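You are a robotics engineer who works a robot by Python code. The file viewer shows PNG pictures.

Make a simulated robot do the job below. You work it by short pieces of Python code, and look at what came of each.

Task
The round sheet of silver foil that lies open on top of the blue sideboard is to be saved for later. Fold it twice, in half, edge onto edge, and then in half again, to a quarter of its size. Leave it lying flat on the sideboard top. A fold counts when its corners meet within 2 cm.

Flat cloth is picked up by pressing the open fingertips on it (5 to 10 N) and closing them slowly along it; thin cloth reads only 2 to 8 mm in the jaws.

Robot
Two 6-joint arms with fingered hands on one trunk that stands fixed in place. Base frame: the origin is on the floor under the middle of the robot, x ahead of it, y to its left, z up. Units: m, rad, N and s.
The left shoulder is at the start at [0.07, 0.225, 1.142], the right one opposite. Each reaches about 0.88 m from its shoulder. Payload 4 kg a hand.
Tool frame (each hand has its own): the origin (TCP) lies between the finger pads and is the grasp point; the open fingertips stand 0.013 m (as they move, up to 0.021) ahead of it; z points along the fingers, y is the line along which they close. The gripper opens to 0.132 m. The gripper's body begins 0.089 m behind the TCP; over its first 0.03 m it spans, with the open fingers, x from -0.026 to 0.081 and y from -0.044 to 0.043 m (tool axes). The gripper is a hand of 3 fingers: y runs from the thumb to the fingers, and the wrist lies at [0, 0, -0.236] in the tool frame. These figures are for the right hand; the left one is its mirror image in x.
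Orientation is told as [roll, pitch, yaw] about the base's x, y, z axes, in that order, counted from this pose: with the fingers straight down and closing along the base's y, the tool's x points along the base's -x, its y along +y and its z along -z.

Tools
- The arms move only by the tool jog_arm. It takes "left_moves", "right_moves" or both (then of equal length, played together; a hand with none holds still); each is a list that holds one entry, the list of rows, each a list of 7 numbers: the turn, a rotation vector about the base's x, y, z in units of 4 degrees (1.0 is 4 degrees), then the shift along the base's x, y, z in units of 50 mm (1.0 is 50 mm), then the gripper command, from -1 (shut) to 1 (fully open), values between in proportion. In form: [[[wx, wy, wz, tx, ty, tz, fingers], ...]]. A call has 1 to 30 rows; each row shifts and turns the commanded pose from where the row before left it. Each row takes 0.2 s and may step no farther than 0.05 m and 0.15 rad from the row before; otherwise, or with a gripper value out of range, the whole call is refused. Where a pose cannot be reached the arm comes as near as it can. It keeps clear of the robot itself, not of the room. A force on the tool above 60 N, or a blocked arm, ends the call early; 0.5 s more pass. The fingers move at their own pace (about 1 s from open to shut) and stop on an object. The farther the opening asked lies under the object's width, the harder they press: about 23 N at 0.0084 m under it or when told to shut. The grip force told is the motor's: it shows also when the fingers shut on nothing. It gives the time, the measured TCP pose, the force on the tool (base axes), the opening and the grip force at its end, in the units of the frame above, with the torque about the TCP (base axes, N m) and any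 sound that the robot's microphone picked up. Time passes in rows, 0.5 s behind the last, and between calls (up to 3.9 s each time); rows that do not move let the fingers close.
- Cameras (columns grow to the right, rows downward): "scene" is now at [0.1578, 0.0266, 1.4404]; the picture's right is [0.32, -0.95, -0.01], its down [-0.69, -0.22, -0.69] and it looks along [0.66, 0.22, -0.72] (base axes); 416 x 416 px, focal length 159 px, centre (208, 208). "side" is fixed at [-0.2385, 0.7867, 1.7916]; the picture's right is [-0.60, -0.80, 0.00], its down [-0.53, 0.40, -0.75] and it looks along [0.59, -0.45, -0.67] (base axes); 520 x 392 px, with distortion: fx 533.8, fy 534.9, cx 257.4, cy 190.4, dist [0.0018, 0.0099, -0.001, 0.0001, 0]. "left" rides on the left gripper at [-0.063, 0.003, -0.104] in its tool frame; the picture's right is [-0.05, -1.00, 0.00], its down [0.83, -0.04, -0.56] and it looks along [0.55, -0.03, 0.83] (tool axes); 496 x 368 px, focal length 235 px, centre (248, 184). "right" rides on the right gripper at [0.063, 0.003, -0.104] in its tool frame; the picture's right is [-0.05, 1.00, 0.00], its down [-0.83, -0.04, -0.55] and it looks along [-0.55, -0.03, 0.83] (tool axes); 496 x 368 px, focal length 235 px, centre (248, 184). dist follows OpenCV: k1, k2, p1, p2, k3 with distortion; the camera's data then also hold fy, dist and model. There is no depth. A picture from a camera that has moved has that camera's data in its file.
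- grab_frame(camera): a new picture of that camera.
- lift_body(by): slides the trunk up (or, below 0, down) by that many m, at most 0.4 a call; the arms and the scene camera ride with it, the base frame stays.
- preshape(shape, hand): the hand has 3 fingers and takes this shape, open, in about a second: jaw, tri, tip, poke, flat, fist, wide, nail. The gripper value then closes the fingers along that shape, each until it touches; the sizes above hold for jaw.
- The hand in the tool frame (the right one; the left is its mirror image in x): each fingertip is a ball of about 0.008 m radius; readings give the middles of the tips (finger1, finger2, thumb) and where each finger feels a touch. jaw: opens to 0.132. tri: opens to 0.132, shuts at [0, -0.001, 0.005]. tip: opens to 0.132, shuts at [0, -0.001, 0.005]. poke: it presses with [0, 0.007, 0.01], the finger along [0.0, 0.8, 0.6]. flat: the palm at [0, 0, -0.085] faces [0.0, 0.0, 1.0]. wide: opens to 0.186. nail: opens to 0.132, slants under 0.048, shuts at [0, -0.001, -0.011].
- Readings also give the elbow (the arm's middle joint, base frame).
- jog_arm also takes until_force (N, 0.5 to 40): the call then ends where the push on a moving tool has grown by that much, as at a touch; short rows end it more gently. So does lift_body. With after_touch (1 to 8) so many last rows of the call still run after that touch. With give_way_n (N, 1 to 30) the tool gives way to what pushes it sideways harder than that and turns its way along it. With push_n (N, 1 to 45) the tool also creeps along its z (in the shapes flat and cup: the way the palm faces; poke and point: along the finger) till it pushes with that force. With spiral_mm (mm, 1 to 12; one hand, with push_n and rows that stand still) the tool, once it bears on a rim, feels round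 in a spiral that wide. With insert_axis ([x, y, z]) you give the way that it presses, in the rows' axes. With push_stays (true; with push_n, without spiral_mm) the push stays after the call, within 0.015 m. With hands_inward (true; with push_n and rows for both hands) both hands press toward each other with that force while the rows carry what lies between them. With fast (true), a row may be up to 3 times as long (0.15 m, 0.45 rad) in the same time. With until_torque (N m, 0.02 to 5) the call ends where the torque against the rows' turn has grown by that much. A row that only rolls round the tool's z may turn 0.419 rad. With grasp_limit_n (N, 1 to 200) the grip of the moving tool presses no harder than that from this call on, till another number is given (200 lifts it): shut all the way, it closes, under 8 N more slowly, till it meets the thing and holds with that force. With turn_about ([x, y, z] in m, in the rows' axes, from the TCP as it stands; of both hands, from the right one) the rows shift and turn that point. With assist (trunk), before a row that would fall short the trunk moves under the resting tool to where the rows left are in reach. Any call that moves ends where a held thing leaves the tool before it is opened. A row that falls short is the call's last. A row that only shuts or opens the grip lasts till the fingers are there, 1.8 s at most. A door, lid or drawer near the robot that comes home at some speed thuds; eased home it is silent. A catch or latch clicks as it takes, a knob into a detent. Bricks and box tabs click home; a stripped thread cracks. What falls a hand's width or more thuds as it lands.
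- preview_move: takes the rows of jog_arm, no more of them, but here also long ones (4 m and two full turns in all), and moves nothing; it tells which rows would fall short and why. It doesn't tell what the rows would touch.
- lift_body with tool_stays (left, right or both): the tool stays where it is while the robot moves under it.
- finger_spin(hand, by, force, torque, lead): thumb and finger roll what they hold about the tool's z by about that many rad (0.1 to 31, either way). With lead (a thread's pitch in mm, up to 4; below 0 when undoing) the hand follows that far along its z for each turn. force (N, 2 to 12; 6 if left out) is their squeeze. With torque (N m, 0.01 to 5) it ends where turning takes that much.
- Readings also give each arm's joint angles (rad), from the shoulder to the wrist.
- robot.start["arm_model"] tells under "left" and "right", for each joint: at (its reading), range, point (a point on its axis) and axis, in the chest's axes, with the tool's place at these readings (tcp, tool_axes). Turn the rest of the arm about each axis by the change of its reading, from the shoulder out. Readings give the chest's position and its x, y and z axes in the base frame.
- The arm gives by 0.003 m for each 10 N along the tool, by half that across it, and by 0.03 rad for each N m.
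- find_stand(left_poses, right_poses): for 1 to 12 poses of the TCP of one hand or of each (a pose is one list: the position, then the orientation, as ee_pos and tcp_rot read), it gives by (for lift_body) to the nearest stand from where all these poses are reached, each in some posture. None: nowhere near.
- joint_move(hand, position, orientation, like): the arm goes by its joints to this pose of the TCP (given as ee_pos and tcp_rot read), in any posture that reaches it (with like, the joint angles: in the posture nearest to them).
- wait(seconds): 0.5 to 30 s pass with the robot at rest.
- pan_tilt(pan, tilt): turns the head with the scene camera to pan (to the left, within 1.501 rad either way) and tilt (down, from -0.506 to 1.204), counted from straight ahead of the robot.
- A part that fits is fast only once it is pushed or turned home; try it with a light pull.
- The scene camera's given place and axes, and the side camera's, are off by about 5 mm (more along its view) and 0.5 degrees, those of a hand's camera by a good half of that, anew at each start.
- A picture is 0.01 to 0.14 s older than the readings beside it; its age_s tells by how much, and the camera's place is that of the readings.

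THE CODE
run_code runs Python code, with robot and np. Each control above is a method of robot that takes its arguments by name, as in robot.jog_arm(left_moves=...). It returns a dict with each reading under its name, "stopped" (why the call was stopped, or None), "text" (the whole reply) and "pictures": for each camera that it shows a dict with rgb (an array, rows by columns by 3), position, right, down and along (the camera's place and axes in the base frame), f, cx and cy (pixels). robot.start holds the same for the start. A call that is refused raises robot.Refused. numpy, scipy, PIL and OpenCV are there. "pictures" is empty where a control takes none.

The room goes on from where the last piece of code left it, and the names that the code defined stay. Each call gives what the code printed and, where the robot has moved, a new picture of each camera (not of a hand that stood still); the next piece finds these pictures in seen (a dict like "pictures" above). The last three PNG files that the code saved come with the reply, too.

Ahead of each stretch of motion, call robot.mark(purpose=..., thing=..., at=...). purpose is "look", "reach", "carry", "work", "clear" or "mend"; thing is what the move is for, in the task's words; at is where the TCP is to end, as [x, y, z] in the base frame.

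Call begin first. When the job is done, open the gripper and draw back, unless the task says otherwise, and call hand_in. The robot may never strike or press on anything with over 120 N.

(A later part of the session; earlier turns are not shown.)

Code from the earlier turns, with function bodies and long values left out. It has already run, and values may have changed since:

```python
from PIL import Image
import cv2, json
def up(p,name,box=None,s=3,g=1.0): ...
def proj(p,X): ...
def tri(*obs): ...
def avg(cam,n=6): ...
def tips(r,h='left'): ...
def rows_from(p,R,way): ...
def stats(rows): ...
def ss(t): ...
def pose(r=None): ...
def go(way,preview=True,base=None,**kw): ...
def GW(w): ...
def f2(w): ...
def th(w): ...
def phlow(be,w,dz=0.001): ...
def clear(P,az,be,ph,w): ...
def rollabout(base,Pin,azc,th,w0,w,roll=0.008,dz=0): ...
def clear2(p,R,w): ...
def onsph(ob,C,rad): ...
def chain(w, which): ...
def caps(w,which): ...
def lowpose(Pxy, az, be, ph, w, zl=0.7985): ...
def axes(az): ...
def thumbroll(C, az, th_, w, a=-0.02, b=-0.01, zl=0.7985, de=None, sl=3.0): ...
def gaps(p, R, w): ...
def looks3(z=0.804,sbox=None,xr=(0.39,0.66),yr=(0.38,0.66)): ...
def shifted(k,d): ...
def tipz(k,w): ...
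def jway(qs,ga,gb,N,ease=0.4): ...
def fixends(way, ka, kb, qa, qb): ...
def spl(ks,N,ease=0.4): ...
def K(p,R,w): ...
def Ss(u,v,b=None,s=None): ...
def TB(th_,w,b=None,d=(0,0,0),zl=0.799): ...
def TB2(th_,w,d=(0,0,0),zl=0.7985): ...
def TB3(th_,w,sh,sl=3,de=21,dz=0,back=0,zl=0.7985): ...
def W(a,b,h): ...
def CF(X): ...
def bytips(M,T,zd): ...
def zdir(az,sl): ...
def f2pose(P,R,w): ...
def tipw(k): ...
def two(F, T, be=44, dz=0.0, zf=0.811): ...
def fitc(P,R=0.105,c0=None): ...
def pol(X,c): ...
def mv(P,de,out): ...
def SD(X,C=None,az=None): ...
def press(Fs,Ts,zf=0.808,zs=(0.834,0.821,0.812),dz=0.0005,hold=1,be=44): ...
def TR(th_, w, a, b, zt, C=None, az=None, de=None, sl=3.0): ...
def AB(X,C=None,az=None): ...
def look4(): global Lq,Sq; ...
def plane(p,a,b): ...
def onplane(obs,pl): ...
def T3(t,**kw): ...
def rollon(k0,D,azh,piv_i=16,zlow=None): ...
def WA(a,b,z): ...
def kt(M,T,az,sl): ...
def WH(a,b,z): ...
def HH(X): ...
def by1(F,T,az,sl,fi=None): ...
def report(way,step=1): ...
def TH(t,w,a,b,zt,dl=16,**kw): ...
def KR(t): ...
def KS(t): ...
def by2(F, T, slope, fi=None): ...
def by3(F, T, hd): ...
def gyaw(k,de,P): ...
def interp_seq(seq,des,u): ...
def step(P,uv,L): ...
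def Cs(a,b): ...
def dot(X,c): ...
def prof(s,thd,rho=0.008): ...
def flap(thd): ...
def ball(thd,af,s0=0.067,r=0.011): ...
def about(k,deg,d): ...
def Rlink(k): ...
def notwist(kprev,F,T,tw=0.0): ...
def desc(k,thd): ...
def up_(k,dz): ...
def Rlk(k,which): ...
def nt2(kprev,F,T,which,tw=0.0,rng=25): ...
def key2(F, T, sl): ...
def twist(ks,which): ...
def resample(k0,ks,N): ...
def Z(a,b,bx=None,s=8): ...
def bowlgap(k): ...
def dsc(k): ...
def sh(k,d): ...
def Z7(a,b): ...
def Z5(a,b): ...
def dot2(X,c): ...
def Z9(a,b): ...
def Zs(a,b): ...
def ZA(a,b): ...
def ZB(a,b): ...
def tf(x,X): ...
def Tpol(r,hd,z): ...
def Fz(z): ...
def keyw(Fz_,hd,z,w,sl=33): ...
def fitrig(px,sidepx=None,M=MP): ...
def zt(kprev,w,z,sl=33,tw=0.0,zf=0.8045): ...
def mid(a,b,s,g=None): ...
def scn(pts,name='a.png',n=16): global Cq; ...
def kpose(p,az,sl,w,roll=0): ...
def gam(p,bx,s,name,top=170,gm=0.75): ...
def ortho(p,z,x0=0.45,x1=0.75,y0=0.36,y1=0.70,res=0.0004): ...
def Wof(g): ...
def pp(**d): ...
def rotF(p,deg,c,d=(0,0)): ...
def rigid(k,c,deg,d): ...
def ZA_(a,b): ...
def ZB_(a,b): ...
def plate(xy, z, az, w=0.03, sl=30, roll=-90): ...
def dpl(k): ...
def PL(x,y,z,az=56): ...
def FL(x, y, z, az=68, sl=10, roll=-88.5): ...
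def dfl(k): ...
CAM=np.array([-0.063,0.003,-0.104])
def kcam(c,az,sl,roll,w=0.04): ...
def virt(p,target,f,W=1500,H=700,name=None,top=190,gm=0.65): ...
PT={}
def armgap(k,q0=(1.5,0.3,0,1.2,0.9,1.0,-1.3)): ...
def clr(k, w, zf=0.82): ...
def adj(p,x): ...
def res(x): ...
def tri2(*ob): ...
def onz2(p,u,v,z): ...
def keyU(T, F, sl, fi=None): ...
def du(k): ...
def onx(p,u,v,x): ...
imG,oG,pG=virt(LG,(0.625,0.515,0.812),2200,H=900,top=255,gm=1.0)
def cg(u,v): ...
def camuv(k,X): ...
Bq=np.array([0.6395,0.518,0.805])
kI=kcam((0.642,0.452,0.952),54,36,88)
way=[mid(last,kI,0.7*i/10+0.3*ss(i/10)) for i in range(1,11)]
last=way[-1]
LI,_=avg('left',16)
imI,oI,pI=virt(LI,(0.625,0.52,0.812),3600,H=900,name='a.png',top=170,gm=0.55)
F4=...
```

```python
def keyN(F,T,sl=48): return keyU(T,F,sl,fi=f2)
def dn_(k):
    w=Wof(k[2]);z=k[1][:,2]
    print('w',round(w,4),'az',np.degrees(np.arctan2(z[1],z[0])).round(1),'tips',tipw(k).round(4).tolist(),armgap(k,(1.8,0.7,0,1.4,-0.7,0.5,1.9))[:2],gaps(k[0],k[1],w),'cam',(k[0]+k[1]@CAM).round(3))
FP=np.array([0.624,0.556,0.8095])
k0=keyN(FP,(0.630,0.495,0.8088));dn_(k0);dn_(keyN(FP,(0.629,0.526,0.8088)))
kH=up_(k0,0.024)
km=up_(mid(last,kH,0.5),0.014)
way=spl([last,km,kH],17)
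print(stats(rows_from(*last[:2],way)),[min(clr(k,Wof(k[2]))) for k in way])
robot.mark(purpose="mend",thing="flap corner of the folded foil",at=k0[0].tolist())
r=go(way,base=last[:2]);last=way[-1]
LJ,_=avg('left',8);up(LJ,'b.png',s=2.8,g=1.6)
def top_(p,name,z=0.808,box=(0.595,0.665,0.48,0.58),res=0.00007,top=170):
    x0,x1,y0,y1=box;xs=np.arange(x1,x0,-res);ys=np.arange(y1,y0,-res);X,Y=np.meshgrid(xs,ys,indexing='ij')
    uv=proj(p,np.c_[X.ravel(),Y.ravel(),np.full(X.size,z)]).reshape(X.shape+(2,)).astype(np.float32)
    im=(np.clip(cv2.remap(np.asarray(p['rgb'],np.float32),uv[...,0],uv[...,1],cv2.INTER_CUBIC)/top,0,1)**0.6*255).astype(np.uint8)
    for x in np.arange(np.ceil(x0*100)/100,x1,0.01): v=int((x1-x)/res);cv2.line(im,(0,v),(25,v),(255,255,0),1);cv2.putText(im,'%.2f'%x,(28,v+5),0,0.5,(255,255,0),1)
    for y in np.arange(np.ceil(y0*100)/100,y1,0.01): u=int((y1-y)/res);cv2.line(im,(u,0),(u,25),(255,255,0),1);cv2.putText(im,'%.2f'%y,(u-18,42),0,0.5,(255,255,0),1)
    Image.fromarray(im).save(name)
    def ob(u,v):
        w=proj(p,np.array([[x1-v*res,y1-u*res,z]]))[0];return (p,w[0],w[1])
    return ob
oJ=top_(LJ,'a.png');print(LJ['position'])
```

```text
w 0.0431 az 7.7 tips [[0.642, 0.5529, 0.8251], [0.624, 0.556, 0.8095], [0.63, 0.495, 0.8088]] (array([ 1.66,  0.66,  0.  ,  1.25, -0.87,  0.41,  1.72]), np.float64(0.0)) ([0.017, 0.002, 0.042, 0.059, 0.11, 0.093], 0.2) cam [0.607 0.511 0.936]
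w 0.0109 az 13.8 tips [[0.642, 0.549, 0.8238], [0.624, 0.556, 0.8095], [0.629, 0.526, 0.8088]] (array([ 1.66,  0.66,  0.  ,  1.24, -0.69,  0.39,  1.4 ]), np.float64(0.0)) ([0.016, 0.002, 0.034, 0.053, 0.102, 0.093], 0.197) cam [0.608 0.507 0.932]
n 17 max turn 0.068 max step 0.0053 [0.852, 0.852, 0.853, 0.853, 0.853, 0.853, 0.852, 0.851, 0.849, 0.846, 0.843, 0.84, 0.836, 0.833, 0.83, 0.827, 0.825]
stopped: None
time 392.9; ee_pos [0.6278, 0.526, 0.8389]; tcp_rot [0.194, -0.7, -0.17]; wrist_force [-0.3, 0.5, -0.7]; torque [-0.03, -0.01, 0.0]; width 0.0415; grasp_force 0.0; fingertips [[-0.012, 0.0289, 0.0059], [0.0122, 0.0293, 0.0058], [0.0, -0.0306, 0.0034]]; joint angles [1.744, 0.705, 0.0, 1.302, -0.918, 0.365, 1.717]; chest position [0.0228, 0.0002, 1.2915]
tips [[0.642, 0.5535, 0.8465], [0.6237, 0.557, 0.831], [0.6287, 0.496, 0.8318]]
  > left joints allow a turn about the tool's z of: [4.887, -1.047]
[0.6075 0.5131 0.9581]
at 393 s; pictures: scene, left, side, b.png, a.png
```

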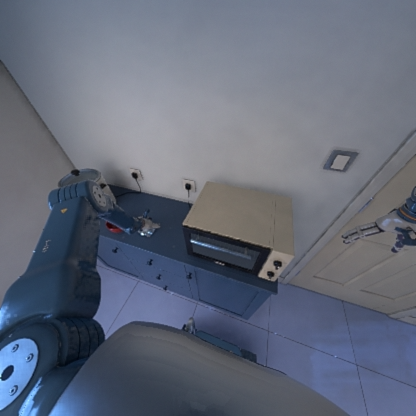

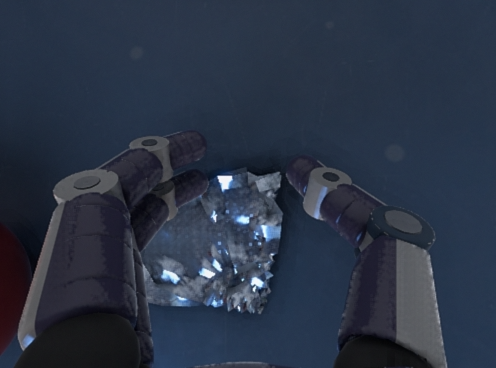

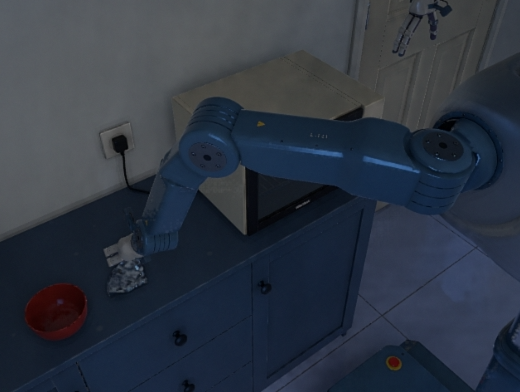

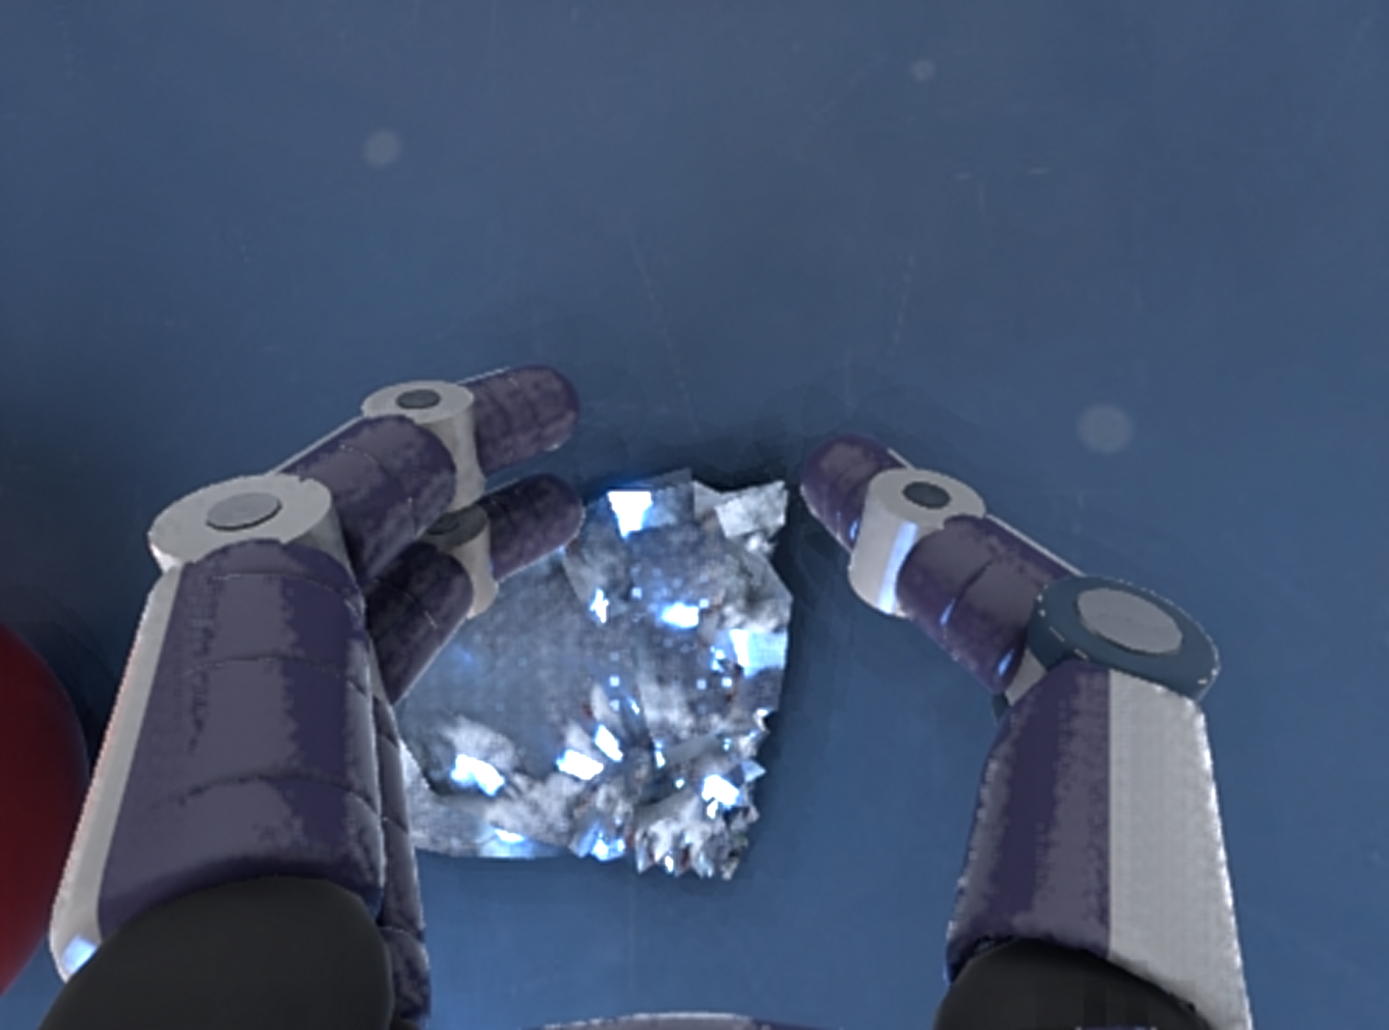

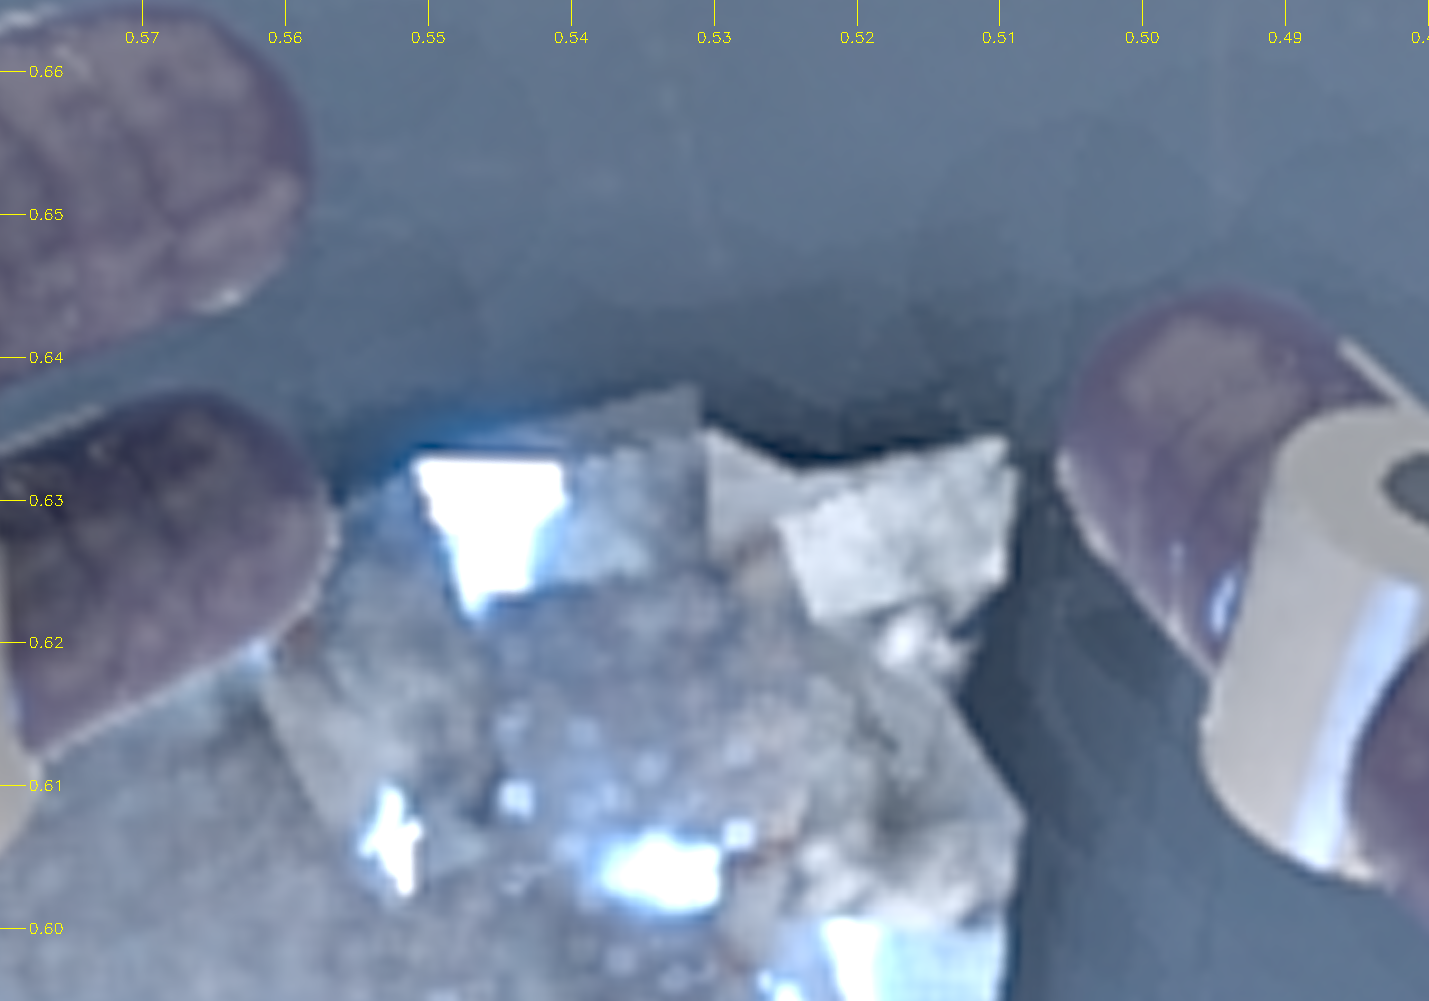

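```python
FP=np.array([0.622,0.554,0.8100])
k0=keyN(FP,(0.6295,0.4945,0.8085));k0=(k0[0],k0[1],last[2])
way=[mid(last,up_(k0,0.014),s) for s in (0.4,1)]+[up_(k0,d) for d in (0.010,0.007,0.004,0.002,0.0005,-0.001,-0.001,-0.001)]
r=go(way,base=last[:2]);last=way[-1]
LJ,_=avg('left',6);up(LJ,'b.png',s=2.8,g=1.6);oJ=top_(LJ,'a.png')
```

```text
stopped: None
time 395.2; ee_pos [0.6258, 0.524, 0.8204]; tcp_rot [0.2, -0.707, -0.151]; wrist_force [-0.1, -1.3, 8.7]; torque [-0.27, -0.03, -0.03]; width 0.0406; grasp_force 0.2; fingertips [[-0.012, 0.0289, 0.0059], [0.0122, 0.0293, 0.0058], [0.0001, -0.0285, 0.004]]; joint angles [1.662, 0.66, 0.0, 1.257, -0.831, 0.407, 1.709]; chest position [0.0228, -0.0001, 1.291]
tips [[0.6393, 0.5518, 0.8282], [0.621, 0.5549, 0.8126], [0.6278, 0.4962, 0.813]]
  > left_mean force: [-0.35, -0.78, 8.94]
  > left_touch: [-, -, [0.006, -0.0323, 0.0147]]
  > left joints allow a turn about the tool's z of: [4.712, -1.222]
at 395 s; pictures: scene, left, side, b.png, a.png
```

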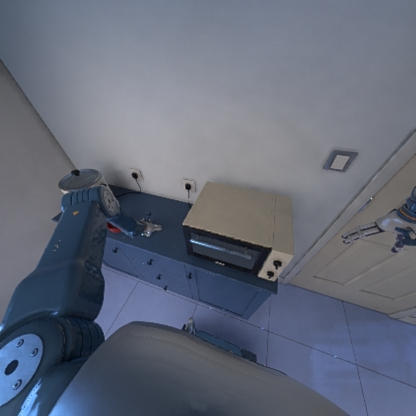

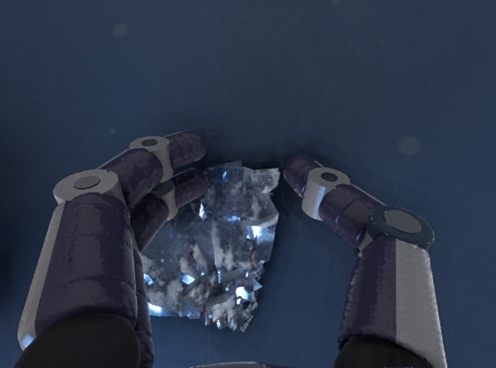

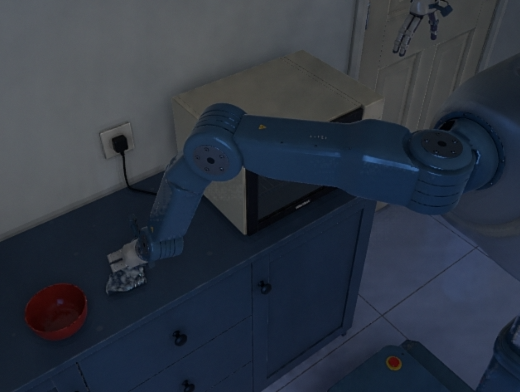

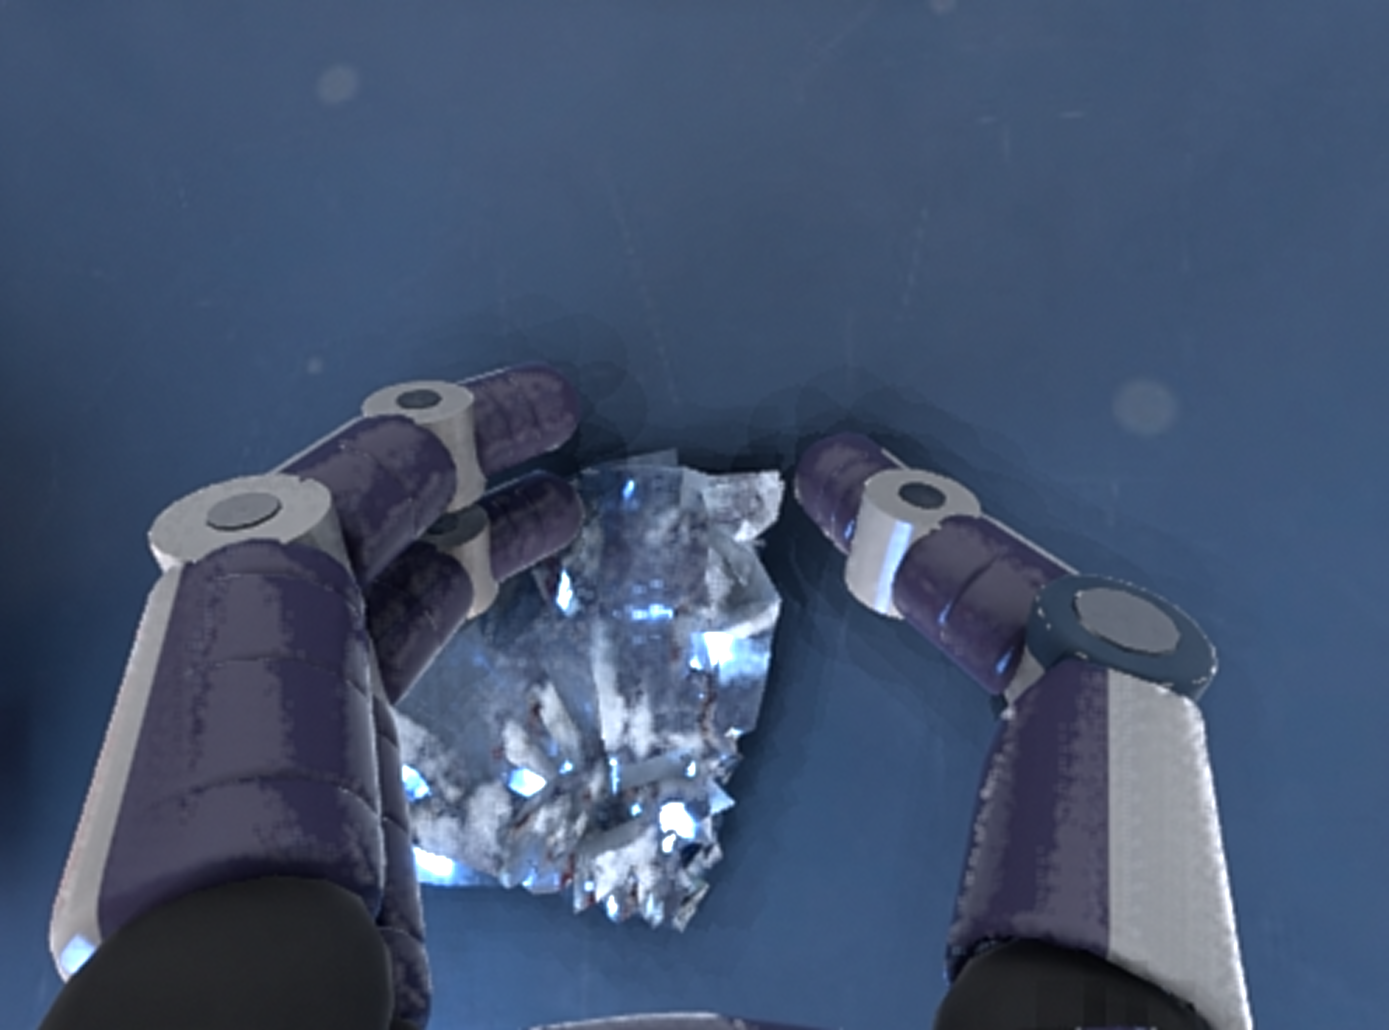

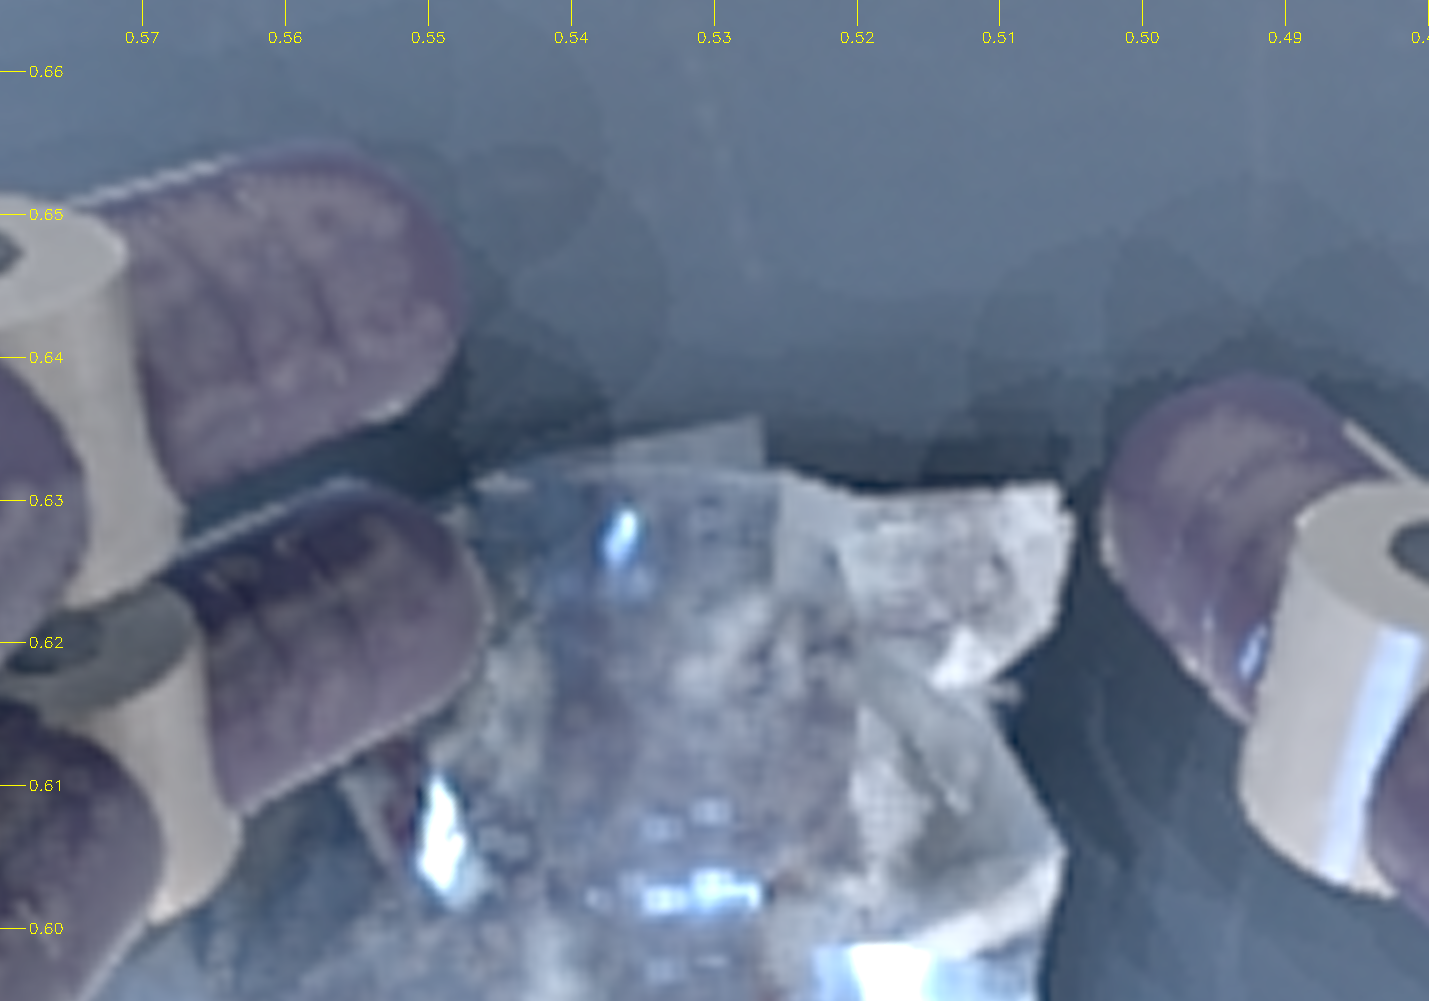

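```python
FP=np.array([0.622,0.554,0.8062])
ka=keyN(FP,(0.6295,0.4945,0.8090));ka=(ka[0],ka[1],last[2])
way=[mid(last,ka,0.5),ka,ka]
r=go(way,base=last[:2],grasp_limit_n=7);last=way[-1]
way=[keyN(FP,(0.6295,y,0.8090)) for y in (0.4995,0.5042,0.509,0.509)]
print(stats(rows_from(*last[:2],way)),[round(Wof(k[2]),4) for k in way])
assert 1.5<r['left_wrist_force'][2]<14
r=go(way,base=last[:2],grasp_limit_n=7);last=way[-1] if not r['stopped'] else (*pose(),GW(r['left_width']))
LJ,_=avg('left',6);up(LJ,'b.png',s=2.8,g=1.6);oJ=top_(LJ,'a.png')
```

```text
stopped: None
time 396.2; ee_pos [0.6272, 0.5242, 0.8183]; tcp_rot [0.135, -0.721, -0.109]; wrist_force [0.9, -0.6, 8.2]; torque [0.24, 0.03, -0.04]; width 0.0437; grasp_force 0.1; fingertips [[-0.012, 0.0289, 0.0059], [0.012, 0.029, 0.004], [0.0004, -0.0326, 0.0038]]; joint angles [1.648, 0.674, 0.0, 1.223, -0.986, 0.419, 1.885]; chest position [0.0232, -0.0002, 1.291]
tips [[0.6406, 0.5523, 0.8248], [0.6215, 0.5543, 0.8103], [0.6288, 0.492, 0.8119]]
  > left_touch: [-, [0.0163, 0.0286, 0.0133], -]
  > left joints allow a turn about the tool's z of: [5.061, -0.873]
n 4 max turn 0.013 max step 0.0025 [0.0368, 0.032, 0.0271, 0.0271]
stopped: None
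time 397.5; ee_pos [0.6272, 0.5331, 0.8181]; tcp_rot [0.169, -0.711, -0.135]; wrist_force [0.0, 1.3, 8.0]; torque [0.24, 0.02, -0.01]; width 0.0278; grasp_force 5.9; fingertips [[-0.0117, 0.0154, 0.0049], [0.0115, 0.0217, 0.004], [0.0006, -0.0187, 0.0025]]; joint angles [1.642, 0.675, 0.0, 1.208, -0.976, 0.403, 1.861]; chest position [0.0231, 0.0003, 1.291]
tips [[0.6396, 0.5476, 0.824], [0.6217, 0.5561, 0.8104], [0.628, 0.5148, 0.8135]]
  > left_touch: [-, [0.0165, 0.02, 0.0135], -]
  > left joints allow a turn about the tool's z of: [4.887, -1.047]
at 398 s; pictures: scene, left, side, b.png, a.png
```

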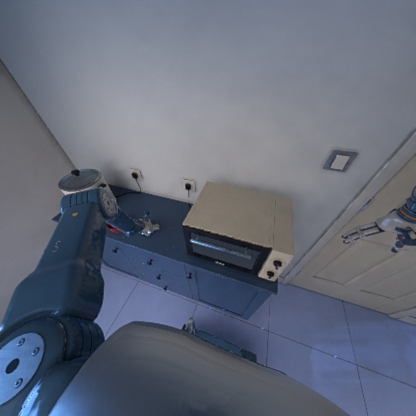

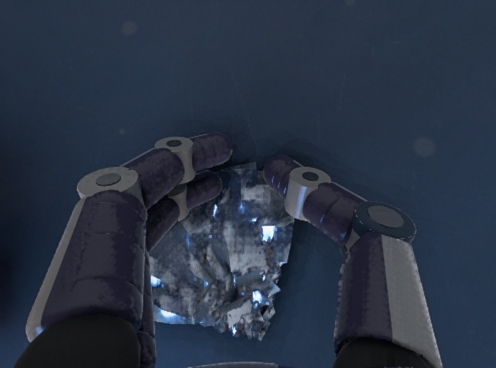

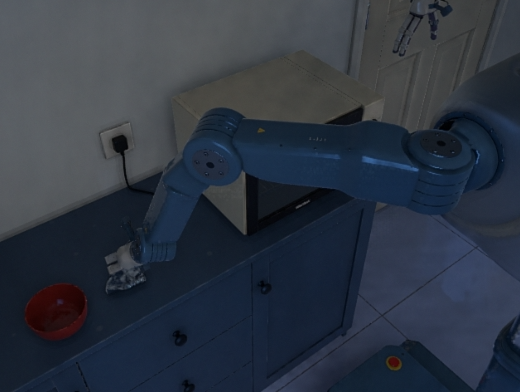

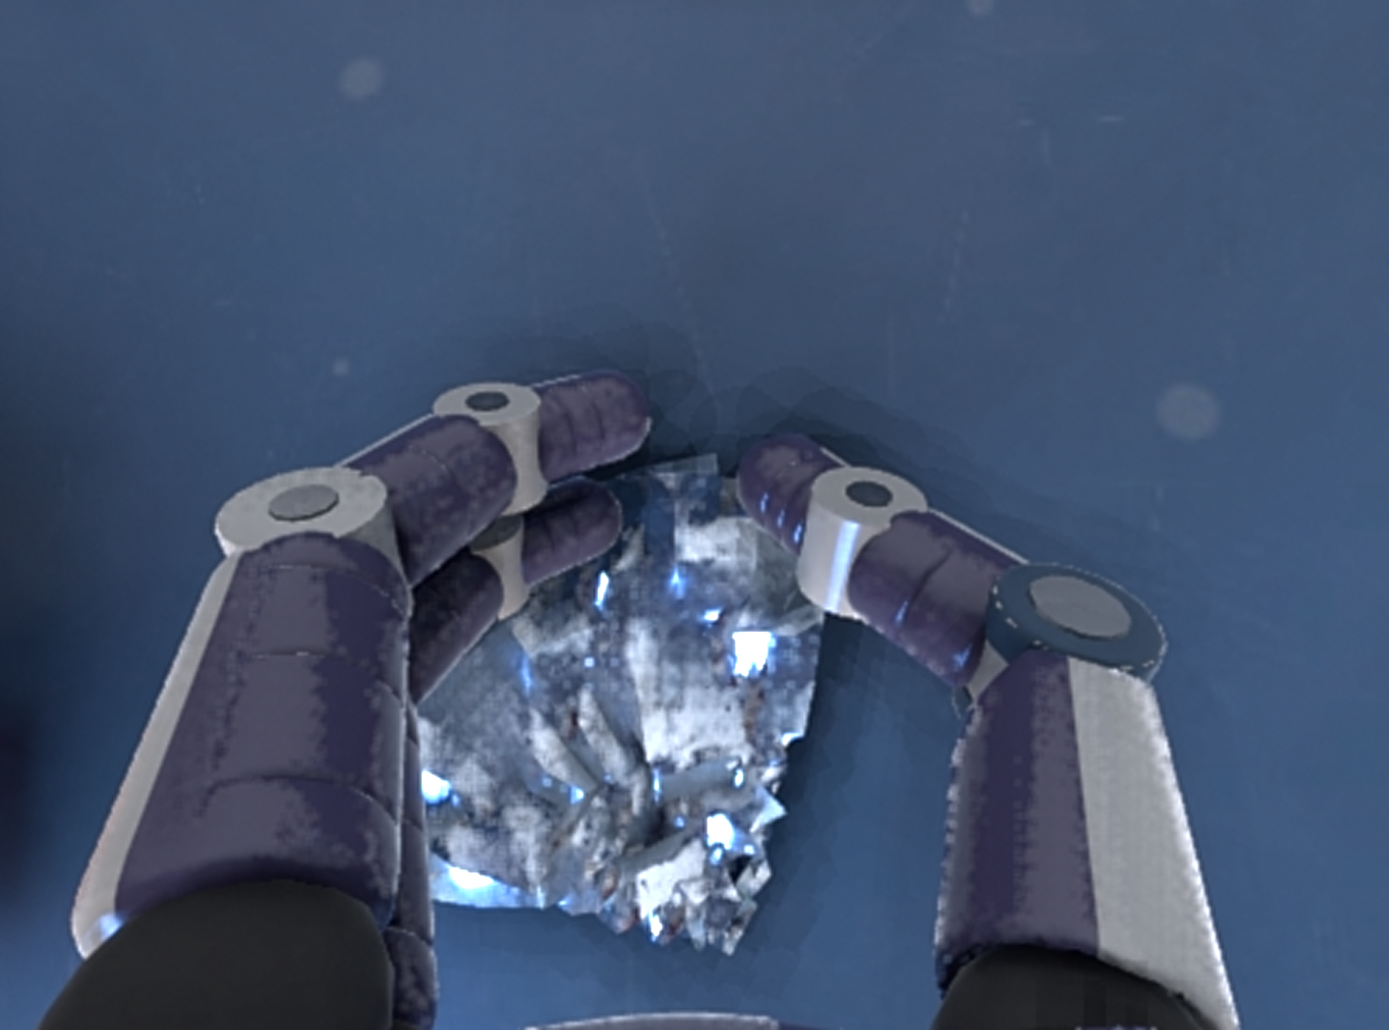

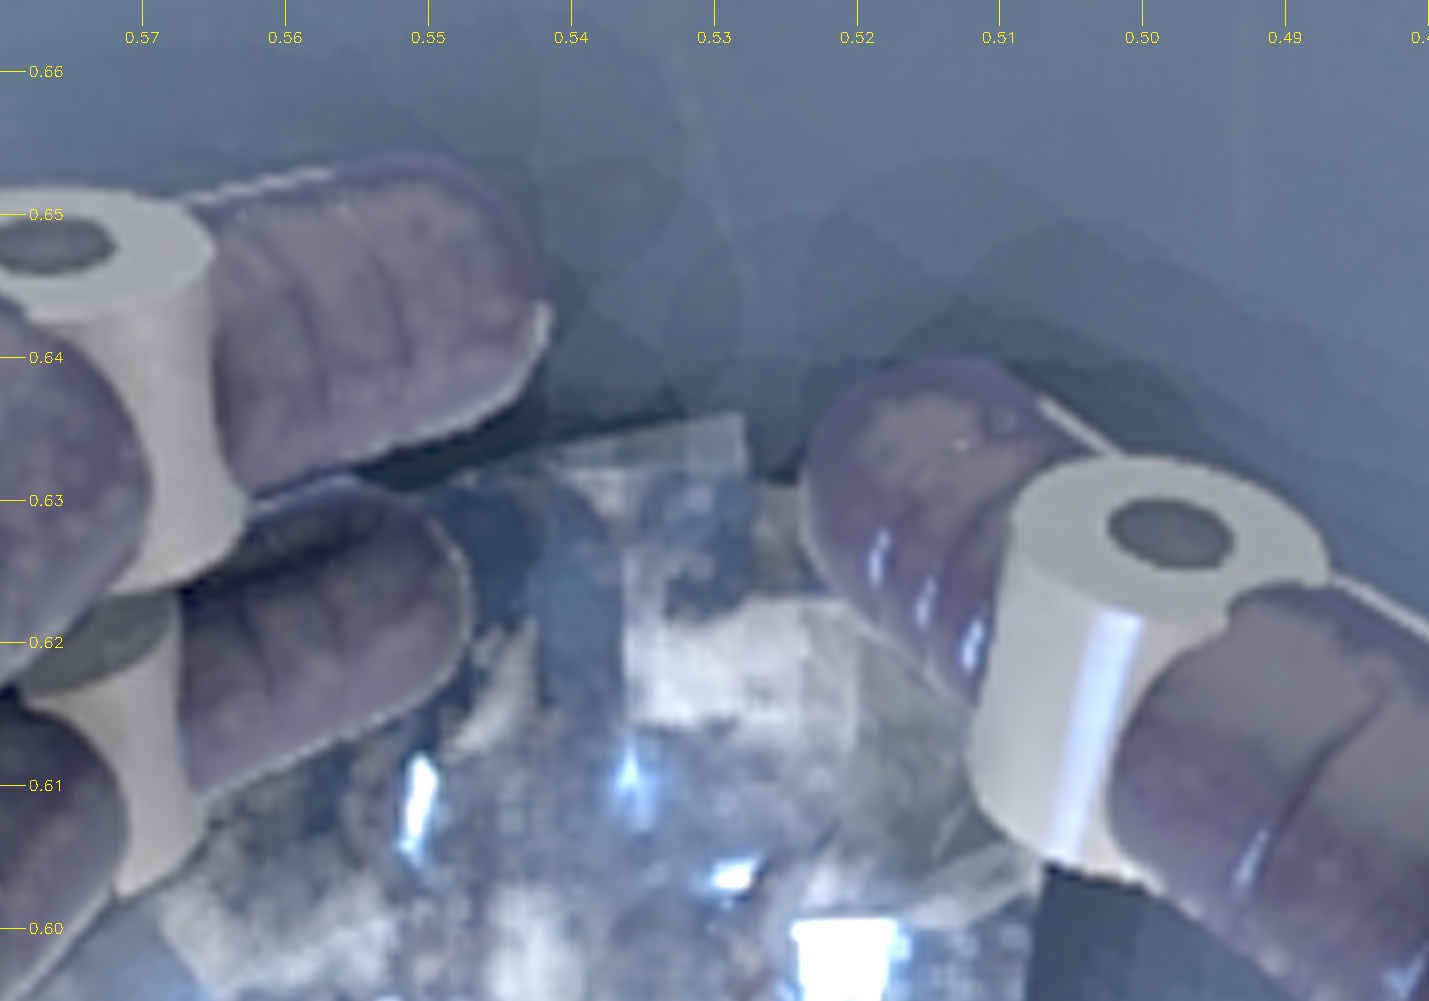

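```python
def bal(r):
    F=np.array(r.get('left_mean force',r['left_wrist_force']));tq=np.array(r['left_torque']);tp=tips(r);p=np.array(r['left_ee_pos'])
    a=tp[1,1]-p[1];b=tp[2,1]-0.003-p[1];tx=tq[0]-0.018*F[1]
    Nf=(tx-b*F[2])/(a-b);print('pin %.1f N thumb %.1f N'%(Nf,F[2]-Nf),F);return Nf,F[2]-Nf
def st(y,dl,zm=0.8076): 
    return keyN((0.622,0.554,zm-dl/2),(0.6295,y,zm+dl/2))
k=st(0.509,0.001);k=(k[0],k[1],last[2])
way=[mid(last,k,0.5),k,k,k]
r=go(way,base=last[:2]);last=way[-1];bal(r)
```

```text
stopped: None
time 398.5; ee_pos [0.6267, 0.5327, 0.818]; tcp_rot [0.218, -0.696, -0.168]; wrist_force [0.1, 1.0, 8.7]; torque [0.22, -0.01, 0.01]; width 0.0236; grasp_force 0.2; fingertips [[-0.0116, 0.0155, 0.0054], [0.0121, 0.0205, 0.0041], [0.0002, -0.0195, 0.0043]]; joint angles [1.651, 0.665, 0.0, 1.227, -0.867, 0.387, 1.733]; chest position [0.023, 0.0001, 1.291]
tips [[0.6394, 0.5471, 0.824], [0.6208, 0.5549, 0.8106], [0.6288, 0.514, 0.8114]]
  > left_mean force: [0.32, 0.81, 9.4]
  > left_touch: [-, [0.0166, 0.0198, 0.0145], [0.0054, -0.0217, 0.0147]]
  > left joints allow a turn about the tool's z of: [4.887, -1.047]
pin 9.3 N thumb 0.1 N [0.32 0.81 9.4 ]
at 399 s; pictures: scene, side
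```

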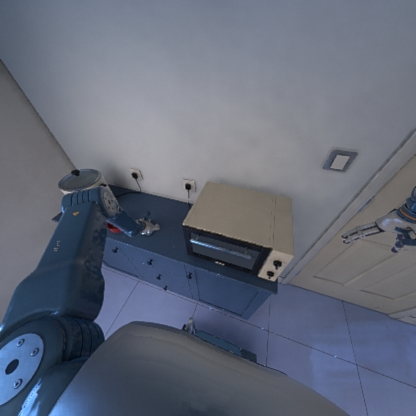

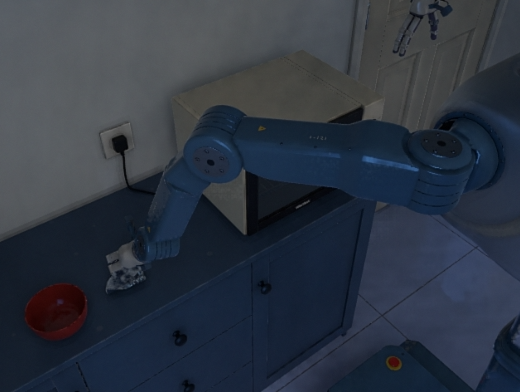

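```python
k=st(0.509,0.0);k=(k[0],k[1],last[2])
way=[k,k,k]
r=go(way,base=last[:2]);last=way[-1];bal(r)
```

```text
stopped: None
time 399.2; ee_pos [0.6277, 0.5311, 0.8174]; tcp_rot [0.241, -0.692, -0.181]; wrist_force [0.1, 0.5, 7.4]; torque [0.0, -0.03, 0.01]; width 0.0235; grasp_force 0.7; fingertips [[-0.0116, 0.0155, 0.0054], [0.0123, 0.0218, 0.0055], [0.0, -0.0191, 0.0029]]; joint angles [1.656, 0.66, 0.0, 1.239, -0.803, 0.387, 1.663]; chest position [0.0236, -0.0012, 1.2911]
tips [[0.6404, 0.5454, 0.8236], [0.6225, 0.5549, 0.8094], [0.6291, 0.5127, 0.8117]]
  > left_mean force: [0.73, 0.44, 7.28]
  > left_touch: [-, [0.0158, 0.0201, 0.014], [0.0048, -0.0212, 0.0143]]
  > left joints allow a turn about the tool's z of: [4.712, -1.222]
pin 3.3 N thumb 4.0 N [0.73 0.44 7.28]
at 399 s; pictures: scene, side
```

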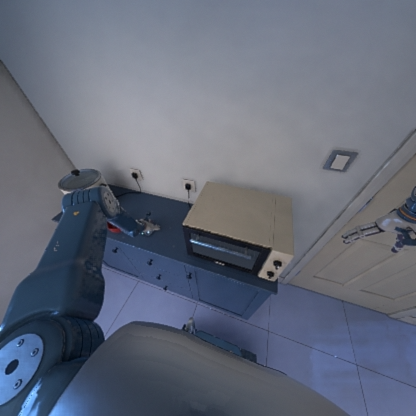

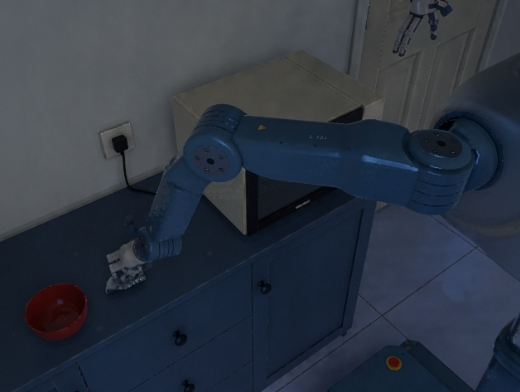

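```python
LJ,_=avg('left',4);oJ=top_(LJ,'c.png')
k=st(0.516,-0.0002,0.8073)
way=[k,k,k]
print(stats(rows_from(*last[:2],way)),Wof(k[2]))
r=go(way,base=last[:2],grasp_limit_n=7);last=way[-1] if not r['stopped'] else (*pose(),GW(r['left_width']));bal(r)
LJ,_=avg('left',6);oJ=top_(LJ,'a.png')
```

```text
n 3 max turn 0.041 max step 0.0032 0.019799999999999998
stopped: None
time 400.3; ee_pos [0.6275, 0.5346, 0.8175]; tcp_rot [0.296, -0.675, -0.219]; wrist_force [0.8, -0.7, 7.6]; torque [0.12, -0.02, -0.02]; width 0.0166; grasp_force 1.2; fingertips [[-0.0122, 0.0121, 0.0047], [0.0122, 0.014, 0.004], [0.0008, -0.0149, 0.0028]]; joint angles [1.653, 0.649, 0.0, 1.244, -0.695, 0.384, 1.538]; chest position [0.0243, -0.0008, 1.292]
tips [[0.6402, 0.545, 0.8244], [0.6212, 0.5509, 0.8101], [0.6283, 0.5207, 0.8115]]
  > left_mean force: [1.66, -0.44, 7.49]
  > left_touch: [-, [0.0163, 0.0125, 0.0136], [0.0043, -0.0159, 0.0123]]
  > left joints allow a turn about the tool's z of: [4.712, -1.222]
pin 7.7 N thumb -0.2 N [ 1.66 -0.44  7.49]
at 400 s; pictures: scene, left, side, c.png, a.png
```

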